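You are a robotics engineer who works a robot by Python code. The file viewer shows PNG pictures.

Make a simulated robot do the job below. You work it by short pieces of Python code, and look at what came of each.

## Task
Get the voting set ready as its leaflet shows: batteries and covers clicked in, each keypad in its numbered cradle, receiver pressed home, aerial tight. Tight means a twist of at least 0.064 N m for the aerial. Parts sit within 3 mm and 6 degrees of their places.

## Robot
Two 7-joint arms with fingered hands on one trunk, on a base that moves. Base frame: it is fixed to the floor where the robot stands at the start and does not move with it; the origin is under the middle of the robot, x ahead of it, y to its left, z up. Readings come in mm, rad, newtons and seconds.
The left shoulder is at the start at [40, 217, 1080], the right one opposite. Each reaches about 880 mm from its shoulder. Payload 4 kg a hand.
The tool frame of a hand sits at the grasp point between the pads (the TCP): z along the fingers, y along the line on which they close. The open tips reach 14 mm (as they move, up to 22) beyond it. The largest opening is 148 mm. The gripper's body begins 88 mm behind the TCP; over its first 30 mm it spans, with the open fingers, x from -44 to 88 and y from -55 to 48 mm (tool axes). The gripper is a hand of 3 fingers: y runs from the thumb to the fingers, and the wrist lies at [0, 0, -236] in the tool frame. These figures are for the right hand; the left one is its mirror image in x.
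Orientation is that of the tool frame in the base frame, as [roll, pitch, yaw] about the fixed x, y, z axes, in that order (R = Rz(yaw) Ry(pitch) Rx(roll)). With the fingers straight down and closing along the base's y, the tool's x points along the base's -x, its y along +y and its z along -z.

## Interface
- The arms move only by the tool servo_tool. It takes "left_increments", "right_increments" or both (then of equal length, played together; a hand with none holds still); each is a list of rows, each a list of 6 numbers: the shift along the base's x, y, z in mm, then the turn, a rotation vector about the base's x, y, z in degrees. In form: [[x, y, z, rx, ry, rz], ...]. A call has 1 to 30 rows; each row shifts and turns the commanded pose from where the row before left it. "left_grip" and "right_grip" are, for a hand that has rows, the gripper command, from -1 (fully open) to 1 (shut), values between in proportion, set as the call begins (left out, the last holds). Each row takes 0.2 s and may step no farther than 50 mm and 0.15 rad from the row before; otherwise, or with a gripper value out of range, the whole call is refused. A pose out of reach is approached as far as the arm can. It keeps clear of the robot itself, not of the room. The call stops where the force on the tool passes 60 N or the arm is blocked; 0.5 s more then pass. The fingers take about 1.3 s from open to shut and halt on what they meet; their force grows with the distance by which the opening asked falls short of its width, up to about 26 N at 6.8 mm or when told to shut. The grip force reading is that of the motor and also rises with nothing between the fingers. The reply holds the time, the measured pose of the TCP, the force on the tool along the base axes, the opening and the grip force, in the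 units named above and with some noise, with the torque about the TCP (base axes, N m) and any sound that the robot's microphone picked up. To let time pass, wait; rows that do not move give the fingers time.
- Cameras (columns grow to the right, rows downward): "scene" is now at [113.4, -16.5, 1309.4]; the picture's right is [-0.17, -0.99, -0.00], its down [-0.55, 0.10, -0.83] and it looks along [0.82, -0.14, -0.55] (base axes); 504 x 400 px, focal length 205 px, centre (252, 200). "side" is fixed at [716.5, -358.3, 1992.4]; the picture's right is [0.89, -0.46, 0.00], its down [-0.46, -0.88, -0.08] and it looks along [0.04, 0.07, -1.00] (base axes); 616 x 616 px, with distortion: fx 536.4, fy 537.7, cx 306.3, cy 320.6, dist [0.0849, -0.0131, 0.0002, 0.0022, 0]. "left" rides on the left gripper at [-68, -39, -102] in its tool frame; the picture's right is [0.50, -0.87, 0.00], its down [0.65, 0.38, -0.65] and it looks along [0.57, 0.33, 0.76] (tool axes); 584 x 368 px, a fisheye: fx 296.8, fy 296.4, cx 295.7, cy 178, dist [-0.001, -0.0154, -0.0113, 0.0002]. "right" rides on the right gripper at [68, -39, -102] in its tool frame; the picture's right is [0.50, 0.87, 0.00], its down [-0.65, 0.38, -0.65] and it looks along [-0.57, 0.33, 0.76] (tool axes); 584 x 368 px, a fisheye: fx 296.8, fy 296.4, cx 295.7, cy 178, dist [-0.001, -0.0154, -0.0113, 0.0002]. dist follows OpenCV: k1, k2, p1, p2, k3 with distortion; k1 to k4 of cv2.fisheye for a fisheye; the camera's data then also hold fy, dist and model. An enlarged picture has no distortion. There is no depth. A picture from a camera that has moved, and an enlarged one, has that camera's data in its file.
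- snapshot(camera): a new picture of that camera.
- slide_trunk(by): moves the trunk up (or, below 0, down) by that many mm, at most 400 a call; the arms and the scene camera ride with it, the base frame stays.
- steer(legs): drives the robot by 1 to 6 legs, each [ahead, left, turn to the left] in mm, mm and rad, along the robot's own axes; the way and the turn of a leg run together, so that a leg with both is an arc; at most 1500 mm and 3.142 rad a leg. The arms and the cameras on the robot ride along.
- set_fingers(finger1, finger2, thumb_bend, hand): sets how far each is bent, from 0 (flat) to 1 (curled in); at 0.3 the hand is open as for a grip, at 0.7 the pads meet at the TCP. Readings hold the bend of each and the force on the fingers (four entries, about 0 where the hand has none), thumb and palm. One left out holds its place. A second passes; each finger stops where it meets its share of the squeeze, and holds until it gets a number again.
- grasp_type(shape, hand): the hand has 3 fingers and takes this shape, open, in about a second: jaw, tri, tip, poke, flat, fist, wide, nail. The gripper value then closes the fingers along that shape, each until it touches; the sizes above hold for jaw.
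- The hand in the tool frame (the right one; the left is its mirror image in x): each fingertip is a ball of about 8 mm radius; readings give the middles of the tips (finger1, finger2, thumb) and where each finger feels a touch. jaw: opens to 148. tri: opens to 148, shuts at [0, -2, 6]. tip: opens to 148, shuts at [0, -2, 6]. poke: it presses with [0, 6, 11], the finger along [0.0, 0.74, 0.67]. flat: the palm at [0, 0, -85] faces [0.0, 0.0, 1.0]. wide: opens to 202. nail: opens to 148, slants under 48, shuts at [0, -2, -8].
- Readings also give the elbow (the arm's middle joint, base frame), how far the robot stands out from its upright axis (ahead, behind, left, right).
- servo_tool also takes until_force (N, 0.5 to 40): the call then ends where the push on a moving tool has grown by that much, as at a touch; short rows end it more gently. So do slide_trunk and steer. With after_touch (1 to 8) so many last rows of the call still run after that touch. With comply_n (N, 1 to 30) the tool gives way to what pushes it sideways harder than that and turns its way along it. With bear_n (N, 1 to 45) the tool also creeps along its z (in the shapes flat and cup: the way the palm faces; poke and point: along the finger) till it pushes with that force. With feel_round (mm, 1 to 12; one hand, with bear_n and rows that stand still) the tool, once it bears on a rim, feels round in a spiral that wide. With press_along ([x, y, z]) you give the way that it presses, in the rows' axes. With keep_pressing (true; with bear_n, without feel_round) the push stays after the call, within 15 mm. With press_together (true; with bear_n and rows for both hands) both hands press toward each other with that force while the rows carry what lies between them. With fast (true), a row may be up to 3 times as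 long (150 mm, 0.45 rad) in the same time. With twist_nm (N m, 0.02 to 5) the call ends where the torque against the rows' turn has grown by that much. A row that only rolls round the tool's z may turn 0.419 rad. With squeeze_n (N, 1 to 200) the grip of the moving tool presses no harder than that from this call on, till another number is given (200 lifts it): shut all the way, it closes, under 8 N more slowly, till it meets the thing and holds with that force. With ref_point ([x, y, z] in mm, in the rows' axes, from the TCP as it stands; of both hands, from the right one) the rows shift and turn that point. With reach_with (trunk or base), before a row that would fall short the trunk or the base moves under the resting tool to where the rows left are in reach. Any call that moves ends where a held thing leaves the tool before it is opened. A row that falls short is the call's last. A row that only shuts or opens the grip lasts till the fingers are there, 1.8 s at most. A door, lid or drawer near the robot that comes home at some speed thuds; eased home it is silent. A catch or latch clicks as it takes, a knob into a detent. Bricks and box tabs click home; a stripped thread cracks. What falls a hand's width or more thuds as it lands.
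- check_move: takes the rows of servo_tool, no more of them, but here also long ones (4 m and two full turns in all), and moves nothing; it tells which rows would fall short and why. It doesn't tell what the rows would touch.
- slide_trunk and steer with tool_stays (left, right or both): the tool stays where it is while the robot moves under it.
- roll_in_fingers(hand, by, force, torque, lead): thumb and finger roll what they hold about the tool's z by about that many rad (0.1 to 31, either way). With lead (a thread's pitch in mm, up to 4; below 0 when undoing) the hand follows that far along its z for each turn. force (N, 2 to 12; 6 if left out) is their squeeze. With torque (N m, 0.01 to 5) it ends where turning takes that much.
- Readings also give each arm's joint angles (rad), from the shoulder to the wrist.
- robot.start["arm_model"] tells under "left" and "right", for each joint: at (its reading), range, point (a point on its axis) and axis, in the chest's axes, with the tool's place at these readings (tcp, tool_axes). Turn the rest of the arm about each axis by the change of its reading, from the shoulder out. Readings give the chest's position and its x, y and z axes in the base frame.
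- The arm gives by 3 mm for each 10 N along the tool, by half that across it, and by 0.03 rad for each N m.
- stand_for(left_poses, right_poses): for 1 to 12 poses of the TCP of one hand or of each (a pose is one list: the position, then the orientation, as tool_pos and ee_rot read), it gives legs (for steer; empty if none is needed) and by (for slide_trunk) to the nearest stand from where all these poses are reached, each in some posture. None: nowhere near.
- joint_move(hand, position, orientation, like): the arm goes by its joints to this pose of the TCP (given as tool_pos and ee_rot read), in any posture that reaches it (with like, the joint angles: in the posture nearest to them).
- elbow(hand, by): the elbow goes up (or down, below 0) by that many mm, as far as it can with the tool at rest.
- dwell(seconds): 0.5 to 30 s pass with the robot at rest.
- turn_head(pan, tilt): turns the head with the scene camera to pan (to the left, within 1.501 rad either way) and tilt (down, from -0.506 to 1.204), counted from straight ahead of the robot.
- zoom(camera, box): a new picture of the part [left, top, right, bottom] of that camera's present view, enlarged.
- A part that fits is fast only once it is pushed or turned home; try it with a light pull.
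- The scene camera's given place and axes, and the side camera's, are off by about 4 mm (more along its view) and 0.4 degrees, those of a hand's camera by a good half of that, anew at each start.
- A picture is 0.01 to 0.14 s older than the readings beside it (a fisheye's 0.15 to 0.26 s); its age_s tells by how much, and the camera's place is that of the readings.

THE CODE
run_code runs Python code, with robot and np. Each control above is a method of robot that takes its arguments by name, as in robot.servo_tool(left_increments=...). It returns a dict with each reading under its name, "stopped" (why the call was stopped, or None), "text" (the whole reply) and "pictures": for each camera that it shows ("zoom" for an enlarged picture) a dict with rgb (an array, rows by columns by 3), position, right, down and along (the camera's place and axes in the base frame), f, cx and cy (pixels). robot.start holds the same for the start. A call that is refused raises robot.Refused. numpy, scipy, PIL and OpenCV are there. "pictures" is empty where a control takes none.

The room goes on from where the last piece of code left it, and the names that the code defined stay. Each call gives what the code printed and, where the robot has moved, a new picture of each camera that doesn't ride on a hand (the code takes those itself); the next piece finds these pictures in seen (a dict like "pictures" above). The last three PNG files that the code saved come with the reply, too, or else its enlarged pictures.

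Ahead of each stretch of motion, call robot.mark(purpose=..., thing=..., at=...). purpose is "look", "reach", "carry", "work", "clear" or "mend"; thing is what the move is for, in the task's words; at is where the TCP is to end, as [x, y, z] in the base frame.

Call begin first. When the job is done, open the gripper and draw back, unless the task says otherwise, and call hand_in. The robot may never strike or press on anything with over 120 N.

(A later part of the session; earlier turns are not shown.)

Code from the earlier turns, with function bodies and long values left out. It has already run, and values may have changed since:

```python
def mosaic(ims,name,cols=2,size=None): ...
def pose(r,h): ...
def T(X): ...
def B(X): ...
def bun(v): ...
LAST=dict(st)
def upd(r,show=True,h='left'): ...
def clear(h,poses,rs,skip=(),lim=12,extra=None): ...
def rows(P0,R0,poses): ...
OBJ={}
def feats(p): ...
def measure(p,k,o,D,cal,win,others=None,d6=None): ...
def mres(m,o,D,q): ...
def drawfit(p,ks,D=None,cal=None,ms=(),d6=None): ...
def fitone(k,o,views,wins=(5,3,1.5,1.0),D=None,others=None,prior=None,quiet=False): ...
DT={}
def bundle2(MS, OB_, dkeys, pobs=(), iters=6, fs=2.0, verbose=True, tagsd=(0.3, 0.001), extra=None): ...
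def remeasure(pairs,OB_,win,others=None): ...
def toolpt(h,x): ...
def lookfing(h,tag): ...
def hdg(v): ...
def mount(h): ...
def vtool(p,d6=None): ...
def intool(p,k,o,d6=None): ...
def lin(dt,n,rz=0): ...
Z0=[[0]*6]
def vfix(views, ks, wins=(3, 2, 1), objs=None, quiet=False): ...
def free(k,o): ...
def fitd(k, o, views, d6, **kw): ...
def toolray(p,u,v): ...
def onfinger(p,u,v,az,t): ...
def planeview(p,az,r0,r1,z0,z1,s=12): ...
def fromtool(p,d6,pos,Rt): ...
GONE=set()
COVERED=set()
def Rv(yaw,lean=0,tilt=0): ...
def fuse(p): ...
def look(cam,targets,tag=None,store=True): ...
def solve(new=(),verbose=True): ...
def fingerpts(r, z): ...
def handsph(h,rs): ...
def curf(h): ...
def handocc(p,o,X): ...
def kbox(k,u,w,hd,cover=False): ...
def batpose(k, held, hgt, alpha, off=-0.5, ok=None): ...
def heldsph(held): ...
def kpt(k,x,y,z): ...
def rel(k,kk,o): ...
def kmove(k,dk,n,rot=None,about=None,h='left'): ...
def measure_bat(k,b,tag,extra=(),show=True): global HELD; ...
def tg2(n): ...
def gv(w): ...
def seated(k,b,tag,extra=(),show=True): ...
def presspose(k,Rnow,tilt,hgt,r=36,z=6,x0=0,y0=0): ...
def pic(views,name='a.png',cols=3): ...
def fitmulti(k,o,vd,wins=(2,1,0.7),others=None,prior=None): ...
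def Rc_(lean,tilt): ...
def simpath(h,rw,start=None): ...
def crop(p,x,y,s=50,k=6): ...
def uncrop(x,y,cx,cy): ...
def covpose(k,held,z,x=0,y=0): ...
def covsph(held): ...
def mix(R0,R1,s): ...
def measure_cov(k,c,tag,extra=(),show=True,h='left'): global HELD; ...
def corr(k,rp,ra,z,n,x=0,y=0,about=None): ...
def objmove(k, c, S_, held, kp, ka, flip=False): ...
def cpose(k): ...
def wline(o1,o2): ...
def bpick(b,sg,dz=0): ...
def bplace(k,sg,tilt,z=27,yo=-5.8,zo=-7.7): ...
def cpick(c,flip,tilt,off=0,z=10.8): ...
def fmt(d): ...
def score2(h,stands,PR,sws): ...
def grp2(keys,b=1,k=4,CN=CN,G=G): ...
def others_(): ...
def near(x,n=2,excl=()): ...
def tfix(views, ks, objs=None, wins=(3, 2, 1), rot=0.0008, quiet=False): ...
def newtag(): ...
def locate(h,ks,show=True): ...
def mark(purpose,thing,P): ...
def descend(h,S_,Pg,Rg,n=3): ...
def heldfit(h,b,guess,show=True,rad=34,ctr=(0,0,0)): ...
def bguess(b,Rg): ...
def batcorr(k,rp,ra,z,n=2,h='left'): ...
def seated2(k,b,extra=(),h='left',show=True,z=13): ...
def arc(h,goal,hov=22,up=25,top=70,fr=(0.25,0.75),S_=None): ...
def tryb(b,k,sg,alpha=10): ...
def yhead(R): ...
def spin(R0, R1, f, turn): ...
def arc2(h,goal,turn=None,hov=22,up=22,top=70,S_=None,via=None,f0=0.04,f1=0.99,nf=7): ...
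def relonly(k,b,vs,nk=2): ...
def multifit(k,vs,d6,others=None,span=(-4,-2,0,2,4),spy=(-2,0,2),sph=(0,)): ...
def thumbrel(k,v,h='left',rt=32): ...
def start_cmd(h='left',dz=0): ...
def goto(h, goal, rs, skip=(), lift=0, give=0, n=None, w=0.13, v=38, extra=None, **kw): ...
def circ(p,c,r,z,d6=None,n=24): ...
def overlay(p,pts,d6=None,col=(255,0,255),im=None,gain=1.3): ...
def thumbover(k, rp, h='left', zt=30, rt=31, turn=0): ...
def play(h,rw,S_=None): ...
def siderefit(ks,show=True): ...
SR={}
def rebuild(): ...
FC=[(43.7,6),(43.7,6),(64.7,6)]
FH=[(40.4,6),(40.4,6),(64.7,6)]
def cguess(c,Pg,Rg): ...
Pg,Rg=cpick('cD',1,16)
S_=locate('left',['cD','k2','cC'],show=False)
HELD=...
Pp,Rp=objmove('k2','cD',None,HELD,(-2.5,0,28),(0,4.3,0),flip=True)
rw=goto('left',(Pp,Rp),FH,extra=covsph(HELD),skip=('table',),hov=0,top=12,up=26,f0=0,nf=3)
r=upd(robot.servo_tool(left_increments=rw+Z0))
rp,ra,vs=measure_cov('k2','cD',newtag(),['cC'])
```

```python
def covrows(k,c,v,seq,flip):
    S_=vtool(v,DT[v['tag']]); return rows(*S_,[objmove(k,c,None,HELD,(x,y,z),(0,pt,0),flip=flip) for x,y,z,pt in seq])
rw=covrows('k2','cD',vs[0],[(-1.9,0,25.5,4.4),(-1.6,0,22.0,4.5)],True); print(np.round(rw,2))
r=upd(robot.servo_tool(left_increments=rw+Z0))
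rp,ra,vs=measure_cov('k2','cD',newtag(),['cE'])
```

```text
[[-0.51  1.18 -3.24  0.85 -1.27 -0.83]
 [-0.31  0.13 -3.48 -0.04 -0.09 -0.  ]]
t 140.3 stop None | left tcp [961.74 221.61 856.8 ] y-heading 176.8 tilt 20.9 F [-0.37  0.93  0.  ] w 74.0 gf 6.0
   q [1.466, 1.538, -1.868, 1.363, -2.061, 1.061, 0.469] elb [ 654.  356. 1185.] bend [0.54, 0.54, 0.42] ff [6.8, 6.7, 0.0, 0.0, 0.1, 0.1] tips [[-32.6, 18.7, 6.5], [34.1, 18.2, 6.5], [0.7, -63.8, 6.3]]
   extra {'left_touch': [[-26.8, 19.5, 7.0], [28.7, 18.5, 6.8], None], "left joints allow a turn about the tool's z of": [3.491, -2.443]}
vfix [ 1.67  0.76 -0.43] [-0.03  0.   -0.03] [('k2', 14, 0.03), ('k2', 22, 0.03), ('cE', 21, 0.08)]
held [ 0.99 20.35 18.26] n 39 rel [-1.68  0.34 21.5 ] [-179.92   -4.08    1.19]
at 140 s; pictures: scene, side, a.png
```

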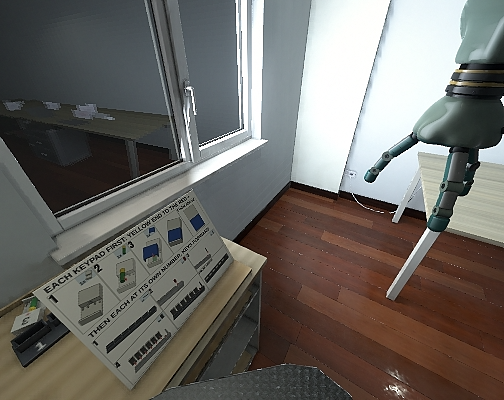

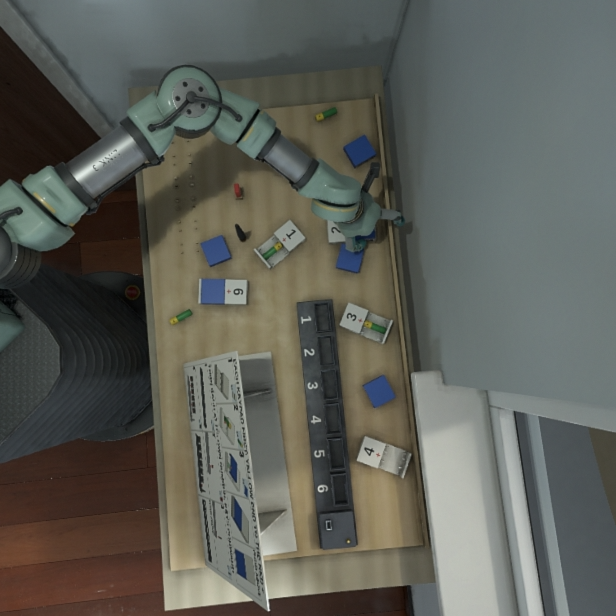

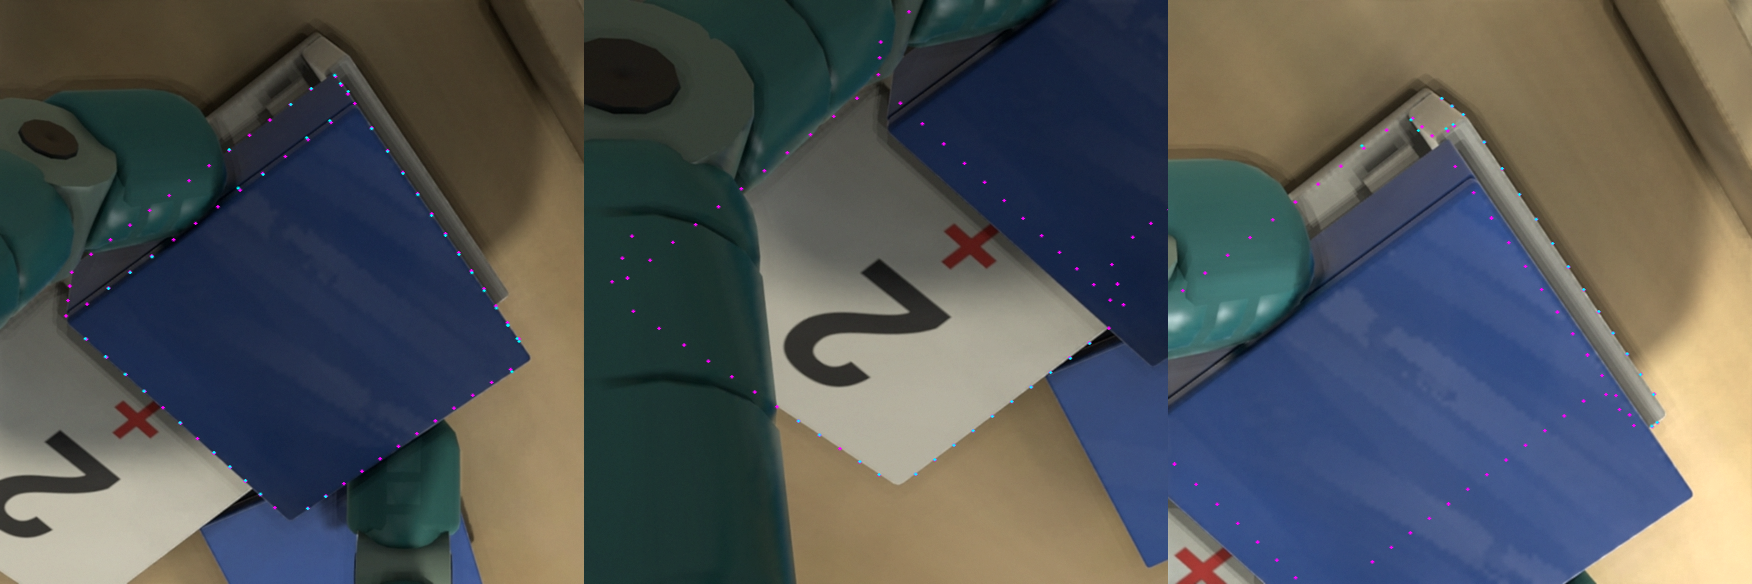

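```python
rw=covrows('k2','cD',vs[0],[(0.2,0,21.7,4.2),(1.8,0,21.6,4.2),(2.5,0,18.6,4.2),(2.5,0,16,2),(2.5,0,13.6,0)],True); print(np.round(rw,2))
mark('work','cover on keypad 2',objmove('k2','cD',None,HELD,(2.5,0,5.3),(0,0,0),flip=True)[0])
r=upd(robot.servo_tool(left_increments=rw+kmove('k2',[0,0,-12],4),until_force=9))
def refit_kc(k,c,extra,h='left',shift=(0,1.5,3),spy=(0,)):
    # keypad may have slid: fit it against the camera's place, then the cover against the keypad
    global HELD
    tag=newtag(); vs,full=look(h,[('held',toolpt(h,HELD[0]+HELD[1]@[0,0,9]),44),(k,kpt(k,45,0,20),40),(k,kpt(k,-15,0,10),42)]+[tg2(e) for e in extra],tag)
    d6=tfix(vs[3:],[p['name'] for p in vs[3:]])[0] if len(vs)>3 else np.zeros(6); DT[tag]=d6
    o,ms=fitd(c,fromtool(vs[0],d6,*HELD),[vs[0]],d6,wins=(4,3,2,1,0.6),prior=[5]*6,quiet=True); HELD=intool(vs[0],c,o,d6)
    n,ok,ms1=multifit(k,vs[1:3],d6,others={c:o},span=shift,spy=spy); print('keypad',ok,'moved',ok-OBJ[k],n); OBJ[k]=ok; rebuild()
    rp,ra=rel(k,c,o); print('held',HELD[0],'rel',rp,ra)
    mosaic([drawfit(vs[0],{c:o},ms=ms,d6=d6)]+[drawfit(p,{k:ok},ms=ms1,d6=d6) for p in vs[1:3]],'a.png',cols=3); return rp,ra,vs
rp,ra,vs=refit_kc('k2','cD',[])
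```

```text
[[-1.46  1.5   0.22 -1.14  0.35 -0.17]
 [-1.47  0.63 -0.1   0.    0.   -0.  ]
 [-0.64  0.28 -3.    0.    0.   -0.  ]
 [ 0.85 -0.37 -3.1   0.87  2.02 -0.  ]
 [ 0.76 -0.33 -2.88  0.79  1.84 -0.  ]]
t 142.7 stop None | left tcp [958.46 221.48 839.5 ] y-heading 177.2 tilt 16.5 F [-0.54  1.61  6.6 ] w 73.5 gf 6.5
   q [1.422, 1.489, -1.876, 1.251, -1.904, 1.051, 0.354] elb [ 665.  336. 1180.] bend [0.55, 0.54, 0.42] ff [7.0, 6.5, 0.0, 0.0, 0.0, 0.0] tips [[-31.1, 19.2, 6.6], [34.4, 18.4, 5.9], [0.7, -63.8, 6.3]]
   extra {'left_touch': [[-26.0, 18.2, 6.1], [29.7, 20.0, 5.8], None], "left joints allow a turn about the tool's z of": [3.316, -2.618], 'heard': 'snap'}
keypad [944.72 220.61 178.4 ] moved [-3.48  0.01 -0.25] 34
held [ 1.42 19.63 16.53] rel [ 0.19 -0.58  5.79] [-179.82    0.43   -1.45]
at 143 s; pictures: scene, side, a.png
```

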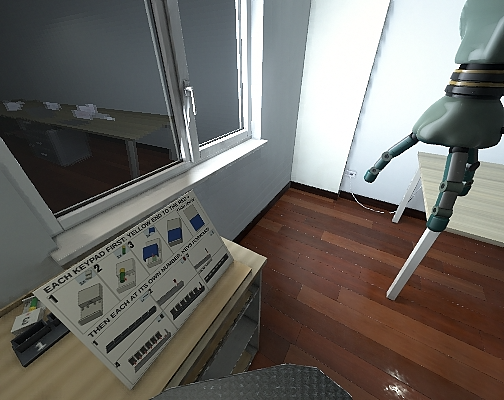

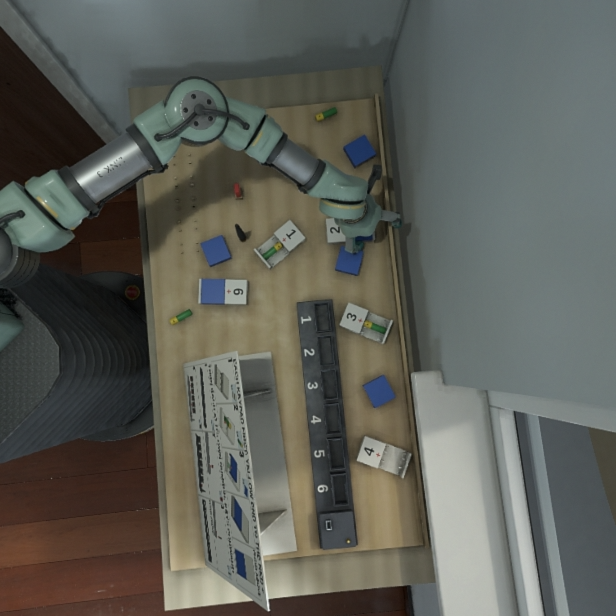

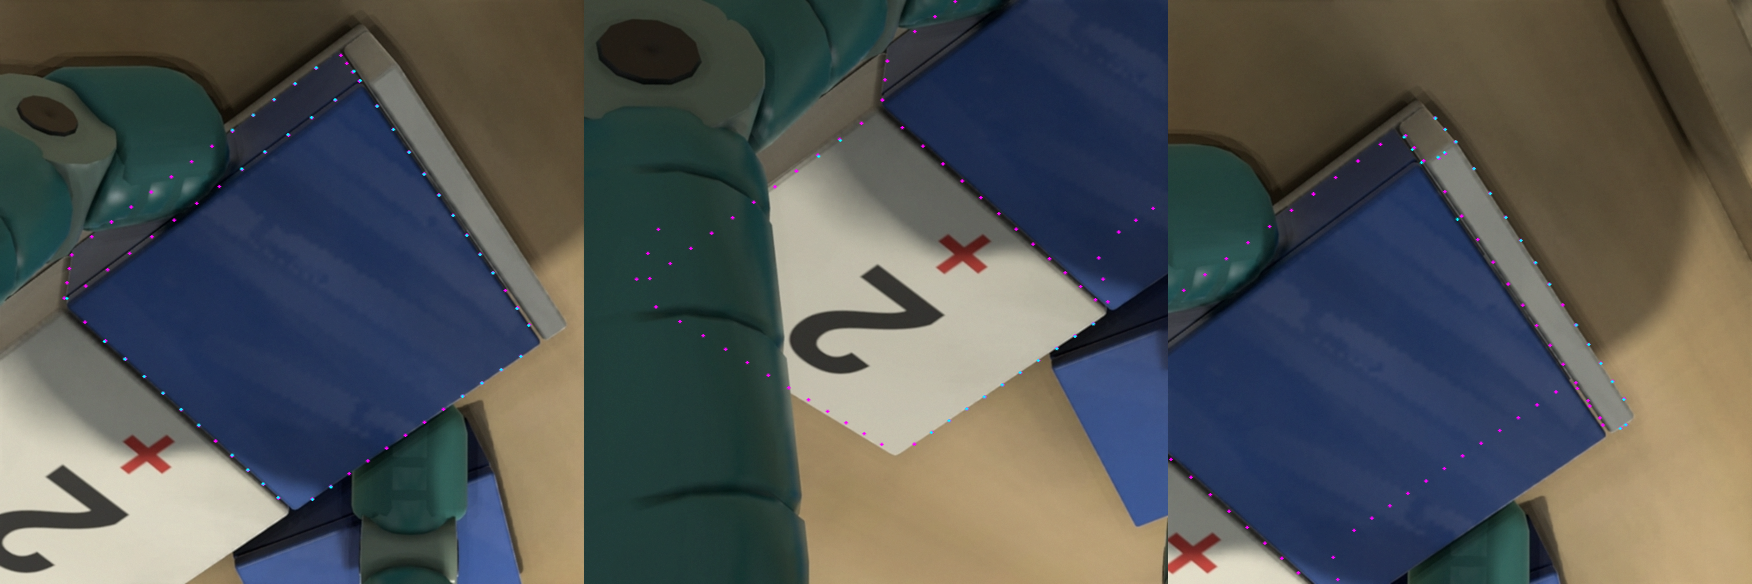

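```python
COVERED.add('k2')
P0,R0=pose(LAST,'left')
mark('work','cover on keypad 2: light pull, and room for the next cover',P0+B([0,26,0]))
rw=lin((0,0,8),1)+lin((0,8,3),1)+lin((0,10,0),1)+lin((0,8,-2),1)
r=upd(robot.servo_tool(left_increments=rw+Z0+Z0+Z0))
OBJ['k2']=OBJ['k2']+[0,26,0]
tag=newtag(); vs,full=look('left',[('held',toolpt('left',HELD[0]+HELD[1]@[0,0,9]),60),tg2('cE')],tag)
o,ms=fitd('cD',fromtool(vs[0],None,*HELD),[vs[0]],np.zeros(6),wins=(4,3,2,1,0.6),prior=[5]*6,quiet=True); print(o)
mosaic([drawfit(vs[0],{'cD':o},ms=ms),vs[1],full],'a.png',cols=3)
```

```text
t 144.4 stop None | left tcp [958.77 247.25 845.6 ] y-heading 177.1 tilt 16.4 F [ 0.3   0.33 -0.9 ] w 74.3 gf 5.0
   q [1.422, 1.534, -1.862, 1.243, -1.887, 1.058, 0.286] elb [ 652.  352. 1182.] bend [0.54, 0.53, 0.42] ff [5.3, 5.4, 0.0, 0.0, 0.0, 0.1] tips [[-30.9, 20.5, 5.4], [34.3, 19.1, 6.7], [0.7, -63.8, 6.3]]
   extra {'left_mean force': [-0.19, -0.07, -1.05], 'left_touch': [[-24.8, 19.2, 6.1], [29.5, 19.6, 6.6], None], 'right_mean force': [0.13, -0.1, -0.17], "left joints allow a turn about the tool's z of": [3.142, -2.618]}
[945.39 247.31 822.34  -1.58  -3.63   1.1 ]
at 144 s; pictures: scene, side, a.png
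```

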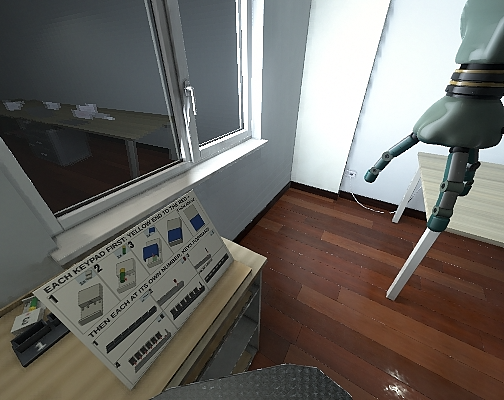

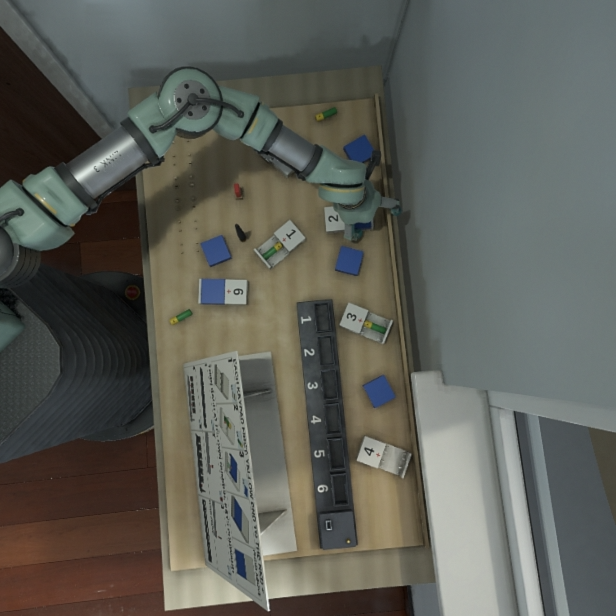

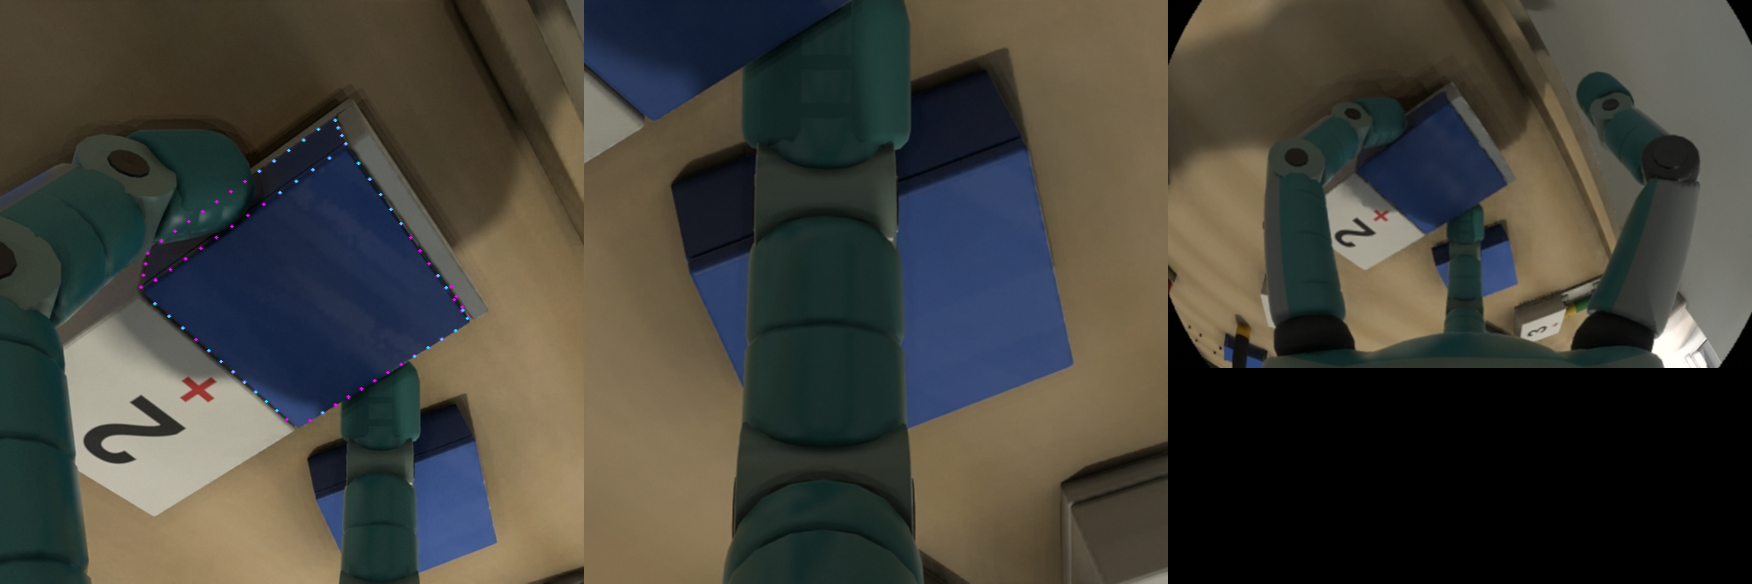

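```python
r=upd(robot.servo_tool(left_increments=lin((0,0,-5.3),1)+Z0))
mark('clear','keypad 2',pose(LAST,'left')[0]+[0,0,25])
r=upd(robot.set_fingers(finger1=.51,finger2=.51,hand='left'))
OBJ['k2']=np.array([945.2,247.0,178.4]); rebuild()
siderefit(['cE','k1','k3'])
```

```text
t 145.1 stop None | left tcp [956.96 248.25 839.4 ] y-heading 177.1 tilt 16.4 F [-0.24  0.33  0.9 ] w 74.3 gf 5.5
   q [1.408, 1.531, -1.868, 1.239, -1.874, 1.038, 0.293] elb [ 652.  353. 1182.] bend [0.54, 0.53, 0.42] ff [5.5, 5.2, 0.0, 0.0, 0.0, 0.1] tips [[-30.9, 20.5, 5.4], [34.3, 19.1, 6.7], [0.7, -63.8, 6.3]]
   extra {'left_touch': [[-25.6, 19.3, 5.6], [29.0, 18.7, 6.9], None], "left joints allow a turn about the tool's z of": [3.316, -2.618]}
t 145.9 stop None | left tcp [958.4  246.56 839.8 ] y-heading 177.1 tilt 16.4 F [0.52 0.32 0.8 ] w 79.3 gf 0.0
   q [1.408, 1.527, -1.868, 1.236, -1.873, 1.038, 0.293] elb [ 655.  352. 1180.] bend [0.5, 0.5, 0.42] ff [0.1, 0.0, 0.1, 0.0, 0.0, 0.0] tips [[-37.4, 22.4, 5.4], [39.0, 21.3, 5.9], [0.7, -63.8, 6.3]]
   extra {'left_mean force': [0.19, 0.44, 0.32], 'right_mean force': [-0.12, -0.05, -0.02]}
cE [916.72 155.85 159.74] moved [-1.02 -2.22 -0.47] 42
k1 [749.39 191.15  34.39] moved [-1.21  2.3  -0.97] 78
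k3 [955.82   2.57 152.01] moved [-0.01 -0.   -0.01] 89
at 146 s; pictures: scene, side, b.png
```

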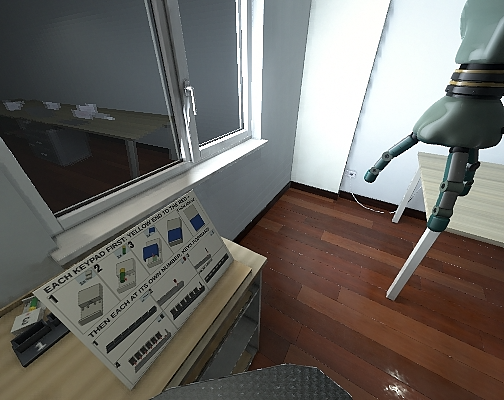

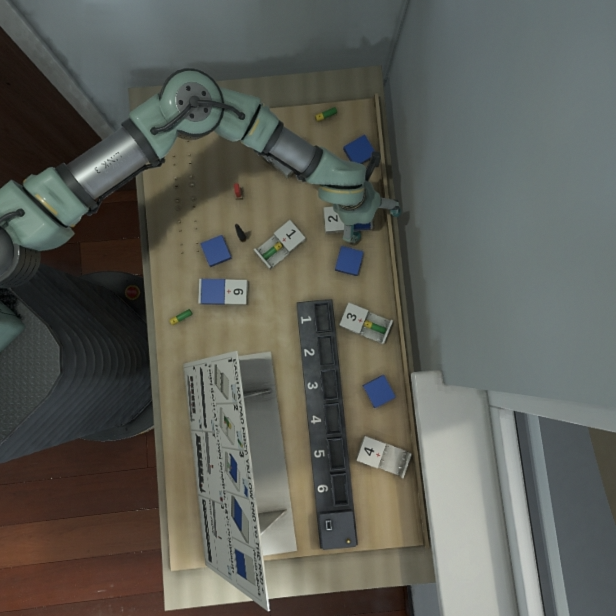

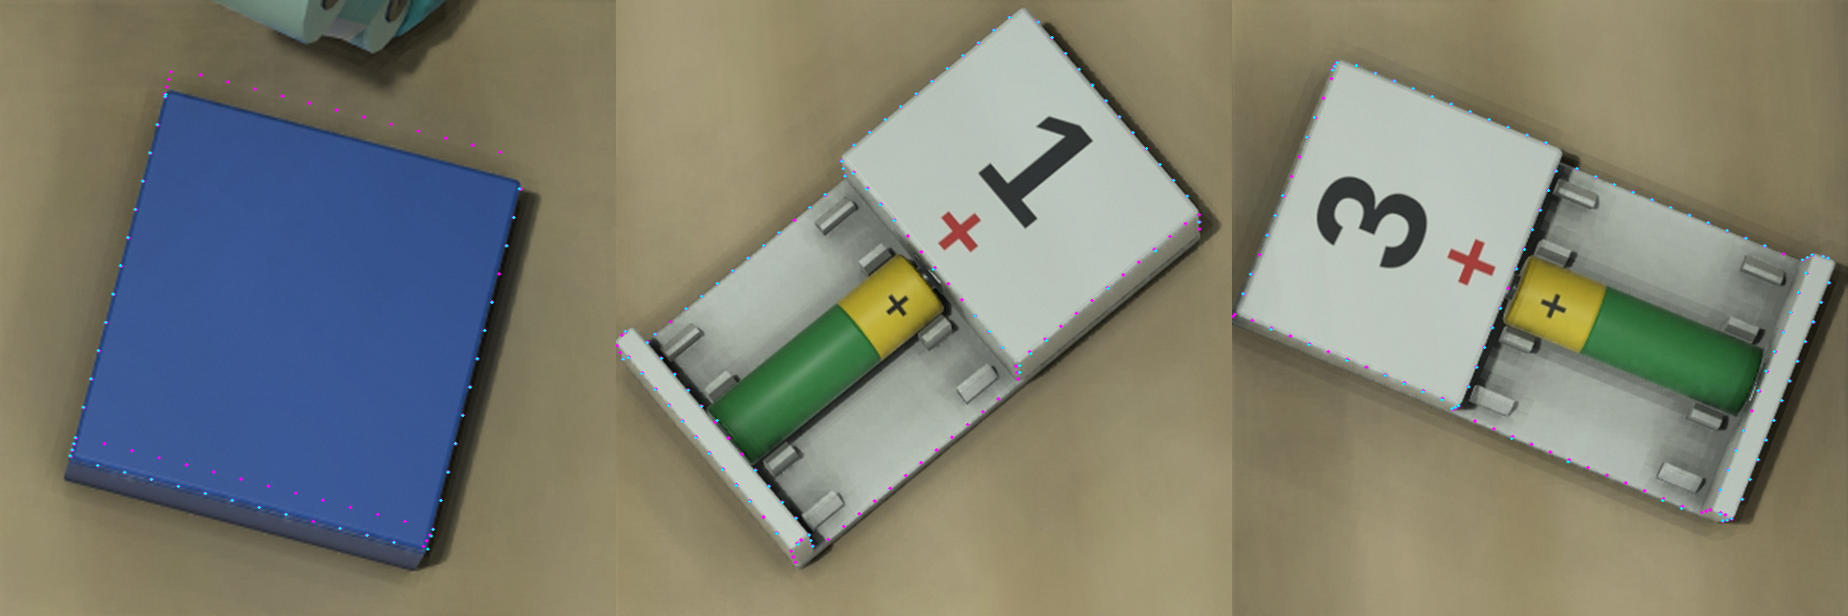

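```python
def siderefit(ks,show=True,span=(-3,0,3),keep=True):
    vs,full=look('side',[tg2(k) for k in ks],newtag()); ims=[]
    for p in vs:
        k=p['name']; oc={**others_(),**{'cZ'+x:cpose(x) for x in COVERED}}; n,o,ms=multifit(k,[p],np.zeros(6),others=oc,span=span,spy=span); print(k,o,'moved',o-OBJ[k],n); ims.append(drawfit(p,{k:o},ms=ms)); SR[k]=o
        if keep: OBJ[k]=o
    rebuild()
    if show: mosaic(ims,'b.png',cols=3)
siderefit(['cE','k1'],span=(-5,-2.5,0,2.5,5))
Pg,Rg=cpick('cE',0,16); print(T(Pg),yhead(Rg),clear('left',[(Pg,Rg)],FC,skip=('table',)))
H_=cguess('cE',Pg,Rg); P_,R_=objmove('k3','cE',None,H_,(2.5,0,5.3),(0,0,0)); print(T(P_),yhead(R_),clear('left',[(P_,R_)],FH,skip=('table','k3')))
rw=goto('left',(Pg,Rg),curf('left'),skip=('table',),top=30,up=24,f0=0,nf=3,hov=22); print(np.round(rw,1))
```

```text
cE [915.59 152.84 159.6 ] moved [-2.15 -5.23 -0.61] 69
k1 [749.39 191.16  34.39] moved [-1.22  2.31 -0.97] 73
[930.61 147.25 834.13] 159.60176445561459 {'cE': (1.9, 0, 11)}
[967.78  -3.77 839.43] 152.02553731311 {}
6 rows; clear {'k2h': (11.0, 0, 11), 'k2f': (2.5, 0, 11), 'k2p1': (11.4, 0, 11), 'cE': (11.3, 17, 10)}
  chk: every row is in reach
  sim: q end [ 1.46  1.47 -1.83  1.43 -1.98  1.13  0.21] max err 0.0 elbow end [ 667.  336. 1180.] w range 336.0 359.0 zmin 1180.0 leaf 273
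[[ -0.4  -0.5  16.1   0.    0.   -0. ]
 [-11.1 -14.5  13.8  -0.    0.1  -3.2]
 [-19.7 -25.6   0.1  -0.    0.2  -5.5]
 [-19.7 -25.6   0.   -0.    0.2  -5.5]
 [-11.5 -15.   -2.4  -0.    0.1  -3.2]
 [ -0.4  -0.5 -11.3  -0.    0.   -0.1]]
at 146 s; pictures: scene, side, b.png
```

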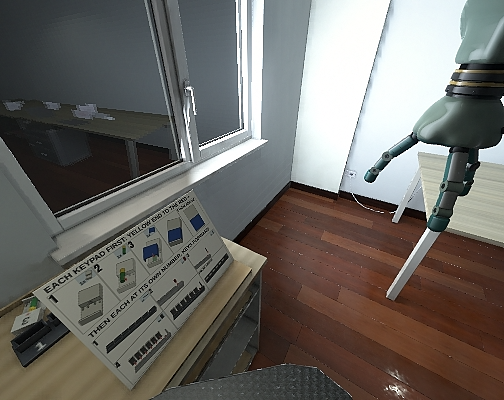

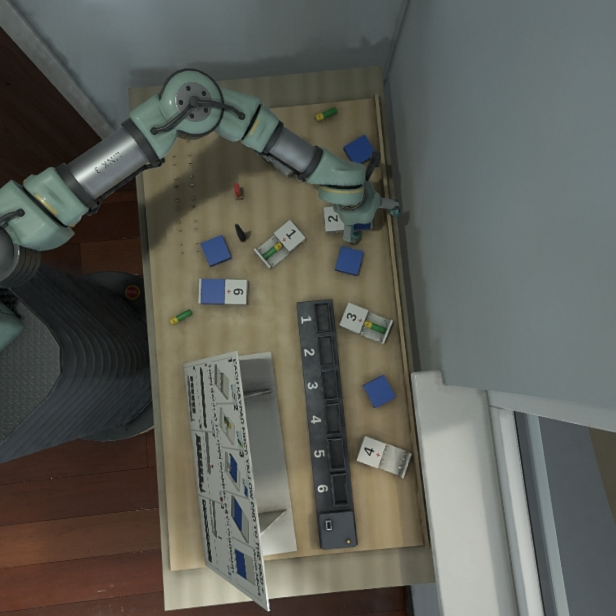

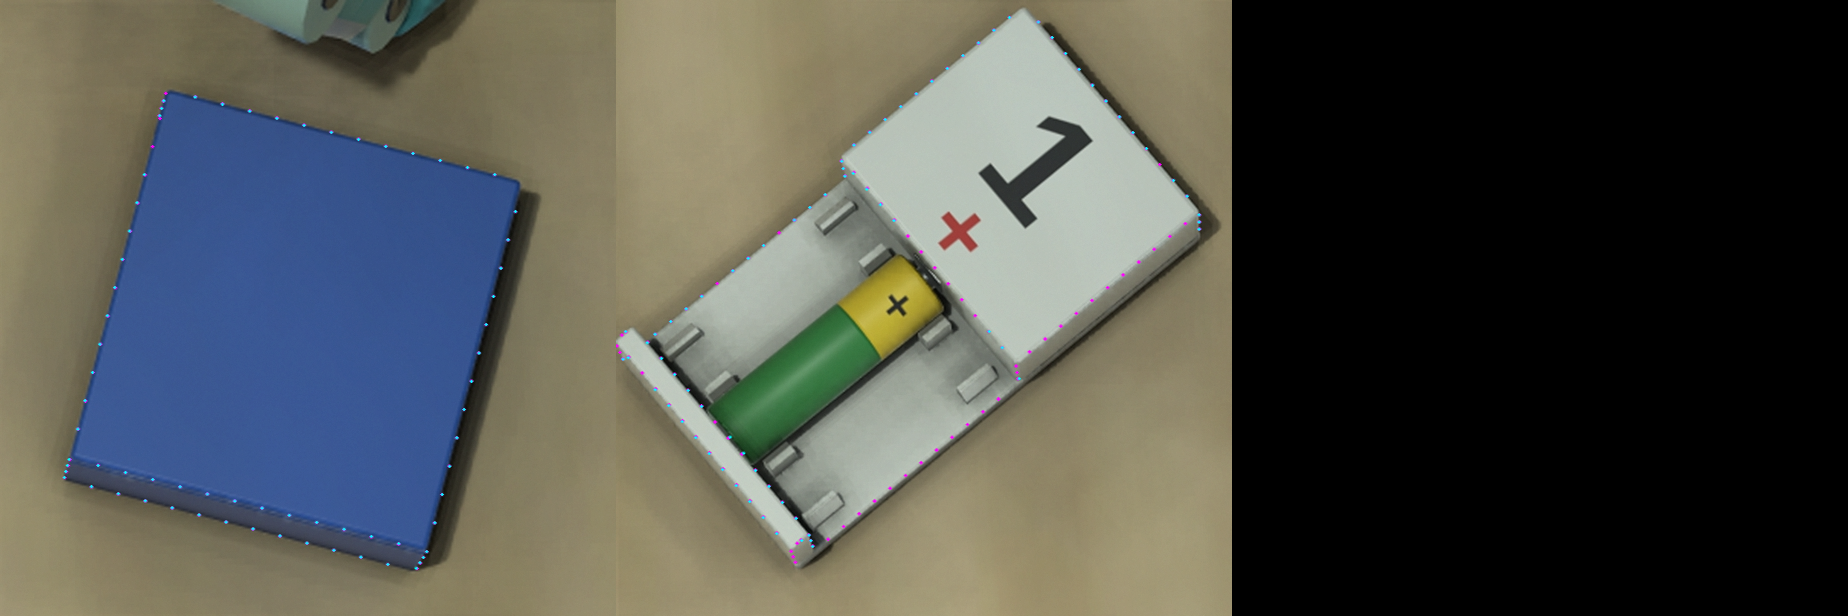

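```python
rw=goto('left',(Pg,Rg),curf('left'),skip=('table',),lift=20,top=12,up=6,f0=0,nf=3,hov=22); print(np.round(rw,1))
mark('reach','cover for keypad 3',Pg)
r=upd(robot.servo_tool(left_increments=rw+Z0))
S_=locate('left',['cE','k3']); print('tool',T(S_[0]),'goal',T(Pg),yhead(S_[1]),yhead(Rg))
```

```text
6 rows; clear {'k2f': (11.6, 0, 0), 'cE': (11.3, 14, 10)}
  chk: every row is in reach
  sim: q end [ 1.46  1.47 -1.83  1.43 -1.98  1.13  0.21] max err 0.0 elbow end [ 667.  336. 1180.] w range 336.0 360.0 zmin 1180.0 leaf 273
[[  0.    0.   20.    0.    0.    0. ]
 [ -6.1  -8.   10.2  -0.    0.1  -1.8]
 [-19.5 -25.3   1.8  -0.    0.2  -5.4]
 [-19.6 -25.5   0.   -0.    0.2  -5.5]
 [-17.2 -22.4  -4.5  -0.    0.2  -4.9]
 [ -0.4  -0.6 -11.2  -0.    0.   -0.1]]
t 148.0 stop None | left tcp [931.77 148.99 856.  ] y-heading 159.6 tilt 16.1 F [-0.28 -0.11  0.9 ] w 78.7 gf 0.0
   q [1.466, 1.484, -1.84, 1.435, -1.977, 1.11, 0.209] elb [ 663.  337. 1183.] bend [0.51, 0.51, 0.42] ff [0.0, 0.0, 0.1, 0.0, 0.0, 0.1] tips [[-37.6, 21.6, 5.2], [37.5, 20.4, 6.8], [0.7, -63.8, 6.3]]
   extra {"left joints allow a turn about the tool's z of": [3.142, -2.793]}
tfix [ 0.46  0.38 -0.12] [ 0.03 -0.02 -0.03] [('cE', 45, 0.08), ('k3', 44, 0.08)]
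tool [931.42 148.47 856.12] goal [930.61 147.25 834.13] 159.50517686693257 159.60176445561459
at 148 s; pictures: scene, side, a.png
```

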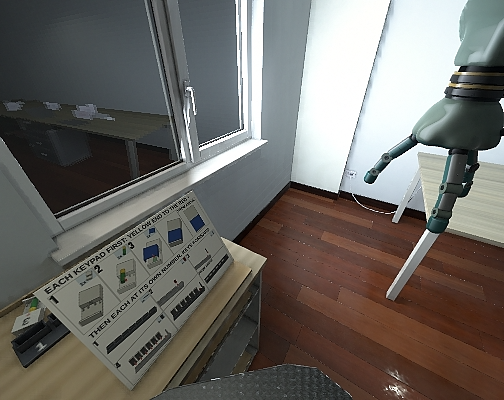

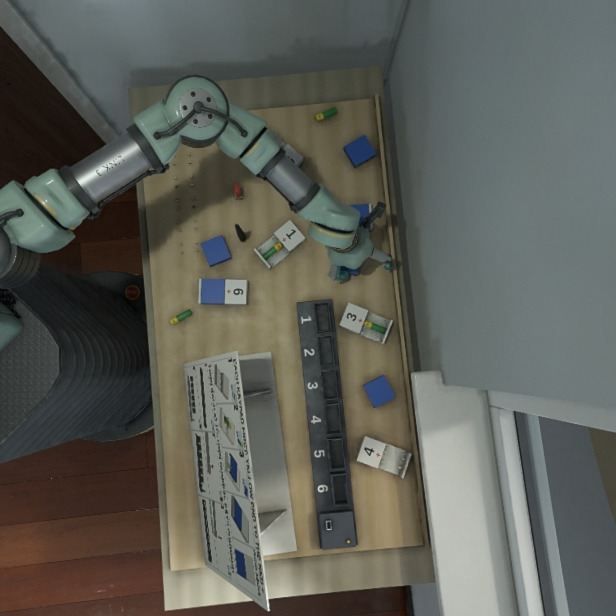

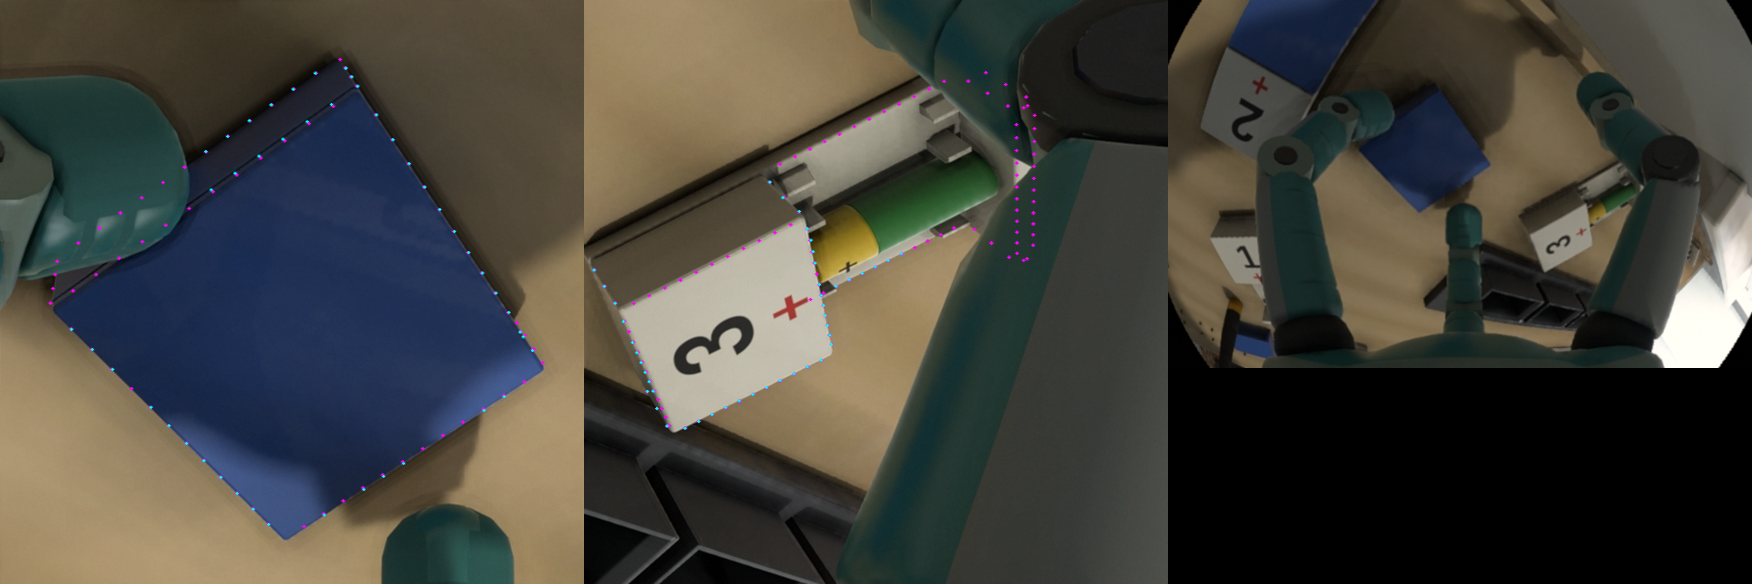

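```python
DOCKV=[]
def dockshot(d6,h='left',pts=((840,35,835),(840,-70,835))):
    tag=newtag(); vs_,full=look(h,[('dock%d'%i,x,52+20*i) for i,x in enumerate(pts)],tag); DT[tag]=d6; DOCKV.extend(vs_); return vs_
lt=list(DT)[-1]; dv=dockshot(DT[lt])
r=upd(robot.servo_tool(left_increments=descend('left',S_,Pg,Rg,n=3)+Z0))
S_=locate('left',['cE','k3'],show=False); print('tool',T(S_[0]),'goal',T(Pg))
if np.linalg.norm(S_[0]-Pg)<2.8:
    r=upd(robot.set_fingers(finger1=.565,finger2=.565,hand='left'))
    HELD=heldfit('left','cE',cguess('cE',*S_),rad=44,ctr=(0,0,9)); print(HELD)
    GONE.add('cE'); rebuild()
    Pp,Rp=objmove('k3','cE',None,HELD,(-2.5,0,28),(0,4.3,0)); print(T(Pp),yhead(Rp))
    rw=goto('left',(Pp,Rp),FH,extra=covsph(HELD),skip=('table',),hov=0,top=12,up=26,f0=0,nf=3,n=7); print(np.round(rw,1))
pic(dv,'b.png')
```

```text
t 148.9 stop None | left tcp [930.79 146.33 833.5 ] y-heading 159.8 tilt 16.0 F [-0.13  0.06  0.6 ] w 78.7 gf 0.3
   q [1.408, 1.456, -1.852, 1.401, -1.929, 1.025, 0.234] elb [ 670.  334. 1178.] bend [0.51, 0.51, 0.42] ff [0.7, 0.0, 0.1, 0.0, 0.0, 0.0] tips [[-37.6, 21.6, 5.2], [37.5, 20.4, 6.8], [0.7, -63.8, 6.3]]
   extra {'left_touch': [[-35.6, 25.9, 14.9], None, None], "left joints allow a turn about the tool's z of": [3.142, -2.793]}
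tfix [ 1.47  0.73 -0.36] [ 0.01 -0.01  0.01] [('cE', 54, 0.1), ('k3', 31, 0.16)]
tool [931.66 145.34 835.52] goal [930.61 147.25 834.13]
t 150.0 stop None | left tcp [931.85 146.65 834.1 ] y-heading 159.6 tilt 16.1 F [-0.41  0.48  0.2 ] w 75.3 gf 4.2
   q [1.408, 1.456, -1.852, 1.401, -1.929, 1.023, 0.236] elb [ 670.  329. 1177.] bend [0.52, 0.56, 0.42] ff [4.3, 4.3, 0.0, 0.1, 0.1, 0.0] tips [[-37.2, 17.6, 6.0], [28.8, 17.0, 6.0], [0.7, -63.8, 6.3]]
   extra {'left_mean force': [-0.5, 0.09, 0.49], 'left_touch': [[-30.7, 18.1, 6.1], [23.4, 17.4, 5.8], None], 'right_mean force': [-0.36, 0.14, 0.33]}
held [-3.14 19.41 15.73] [ 0.02  0.97 -0.26] n 43 change [3.7 0.3 3.3 1.5 0.9 1.9]
(array([-3.14, 19.41, 15.73]), array([[ 0.02,  1.  , -0.03],
       [ 0.97, -0.03, -0.26],
       [-0.26, -0.02, -0.97]]))
[967.64  -8.23 860.95] 150.1870262886869
7 rows; clear {'k3h': (8.2, 20, 42), 'k3e': (8.4, 20, 36)}
  chk: every row is in reach
  sim: q end [ 1.45  1.12 -1.8   1.19 -1.99  1.11  0.19] max err 0.0 elbow end [ 712.  216. 1170.] w range 216.0 333.0 zmin 1170.0 leaf 194
[[ -0.2  -1.3  18.3   0.   -0.    0. ]
 [ -3.3 -21.1  19.2  -0.1  -0.5  -1.3]
 [ -5.6 -36.1   1.3  -0.2  -0.8  -2. ]
 [ -5.7 -36.2   0.   -0.2  -0.8  -2. ]
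 [ -5.7 -36.2   0.2  -0.3  -0.8  -2. ]
 [ -3.8 -24.6   0.6  -0.2  -0.6  -1.4]
 [ -0.2  -1.5 -12.7  -0.   -0.   -0.1]]
at 150 s; pictures: scene, side, a.png, b.png
```

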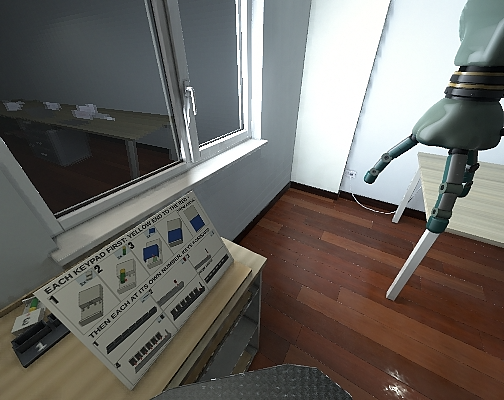

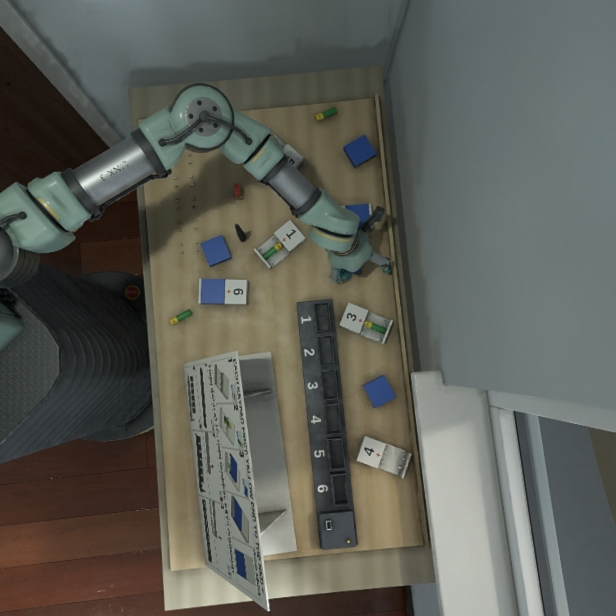

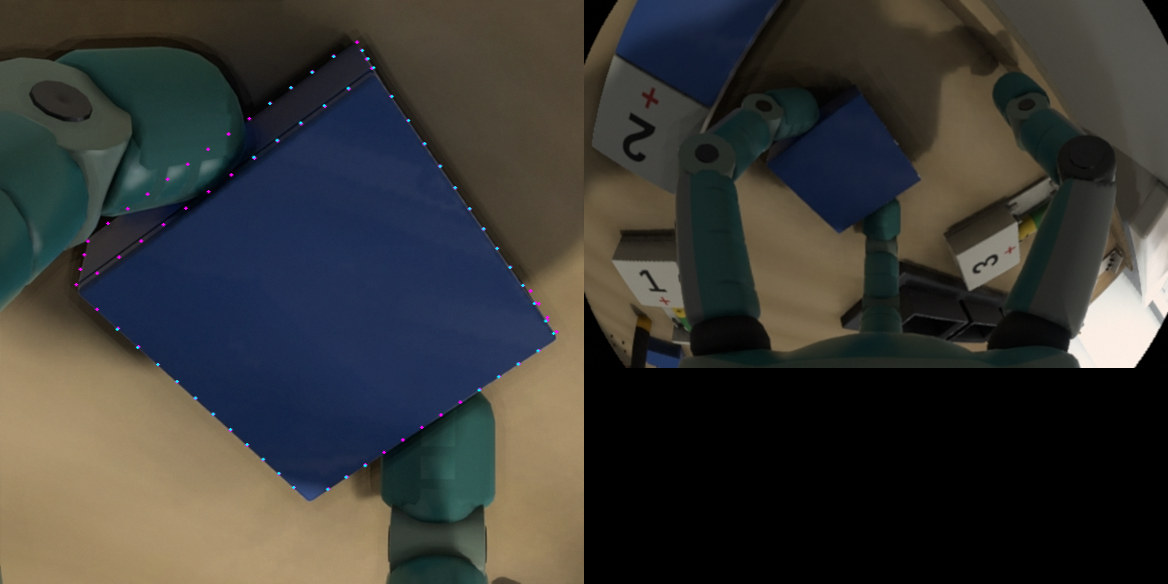

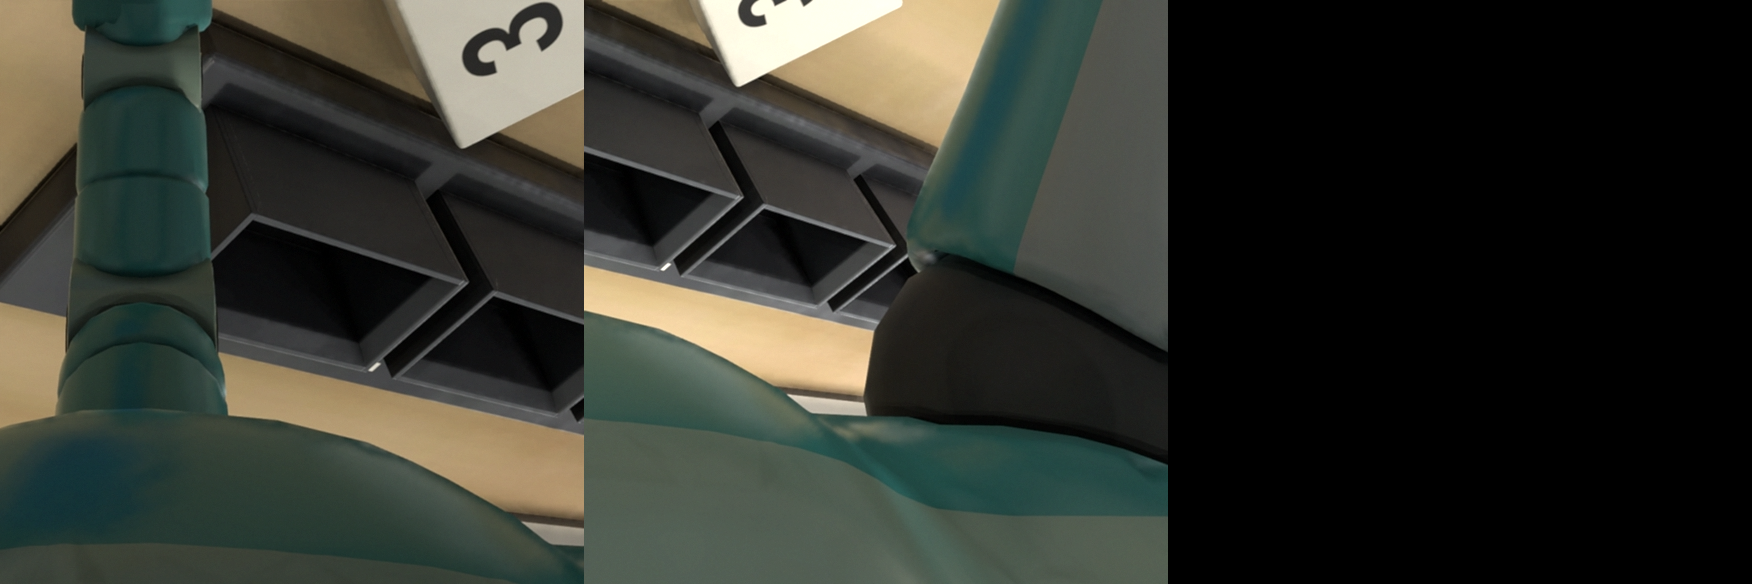

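```python
r=upd(robot.set_fingers(finger2=.585,hand='left'))
HELD=heldfit('left','cE',HELD,rad=44,ctr=(0,0,9),show=False)
Pp,Rp=objmove('k3','cE',None,HELD,(-2.5,0,28),(0,4.3,0))
rw=goto('left',(Pp,Rp),FH,extra=covsph(HELD),skip=('table',),hov=0,top=12,up=26,f0=0,nf=3,n=7)
mark('carry','cover onto keypad 3',objmove('k3','cE',None,HELD,(0,0,5.3),(0,0,0))[0])
r=upd(robot.servo_tool(left_increments=rw+Z0))
rp,ra,vs=measure_cov('k3','cE',newtag(),['cF']); dv=dockshot(DT[vs[0]['tag']],pts=((840,35,835),(840,-36,835),(840,-140,835))); pic(dv,'b.png')
```

```text
t 150.9 stop None | left tcp [931.9  146.78 834.2 ] y-heading 159.6 tilt 16.1 F [0.87 0.24 0.7 ] w 75.9 gf 4.8
   q [1.408, 1.456, -1.852, 1.401, -1.929, 1.023, 0.236] elb [ 668.  329. 1180.] bend [0.52, 0.57, 0.42] ff [4.9, 4.7, 0.0, 0.0, 0.0, 0.1] tips [[-36.6, 19.4, 6.6], [27.9, 15.3, 6.9], [0.7, -63.8, 6.3]]
   extra {'left_mean force': [-0.03, -0.02, -0.01], 'left_touch': [[-32.3, 17.6, 6.1], [21.4, 14.9, 7.0], None], 'right_mean force': [0.1, 0.26, 0.17]}
held [-3.91 18.32 16.07] [ 0.07  0.96 -0.26] n 36 change [ 1.3  0.3 -0.   2.4 -0.1 -0.5]
7 rows; clear {'k3h': (8.2, 20, 44), 'k3e': (8.4, 20, 38)}
  chk: every row is in reach
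  sim: q end [ 1.45  1.13 -1.8   1.19 -1.96  1.1   0.14] max err 0.0 elbow end [ 712.  219. 1170.] w range 219.0 333.0 zmin 1170.0 leaf 197
t 152.9 stop None | left tcp [964.7   -9.35 861.3 ] y-heading 148.3 tilt 19.6 F [ 0.13 -0.06 -0.3 ] w 75.9 gf 4.9
   q [1.527, 1.141, -1.902, 1.232, -1.929, 1.065, 0.178] elb [ 710.  220. 1180.] bend [0.52, 0.57, 0.42] ff [4.8, 4.8, 0.0, 0.0, 0.0, 0.0] tips [[-37.2, 18.6, 5.7], [27.9, 15.3, 6.9], [0.7, -63.8, 6.3]]
   extra {'left_touch': [[-31.8, 18.2, 6.4], [21.3, 15.3, 6.5], None], "left joints allow a turn about the tool's z of": [3.142, -2.967]}
vfix [ 1.1   0.43 -0.47] [-0.02 -0.02 -0.03] [('k3', 15, 0.02), ('k3', 24, 0.04), ('cF', 59, 0.17)]
held [-5.14 19.35 16.46] n 37 rel [-1.09  0.16 27.71] [-0.36  3.96 -0.07]
at 153 s; pictures: scene, side, a.png, b.png
```

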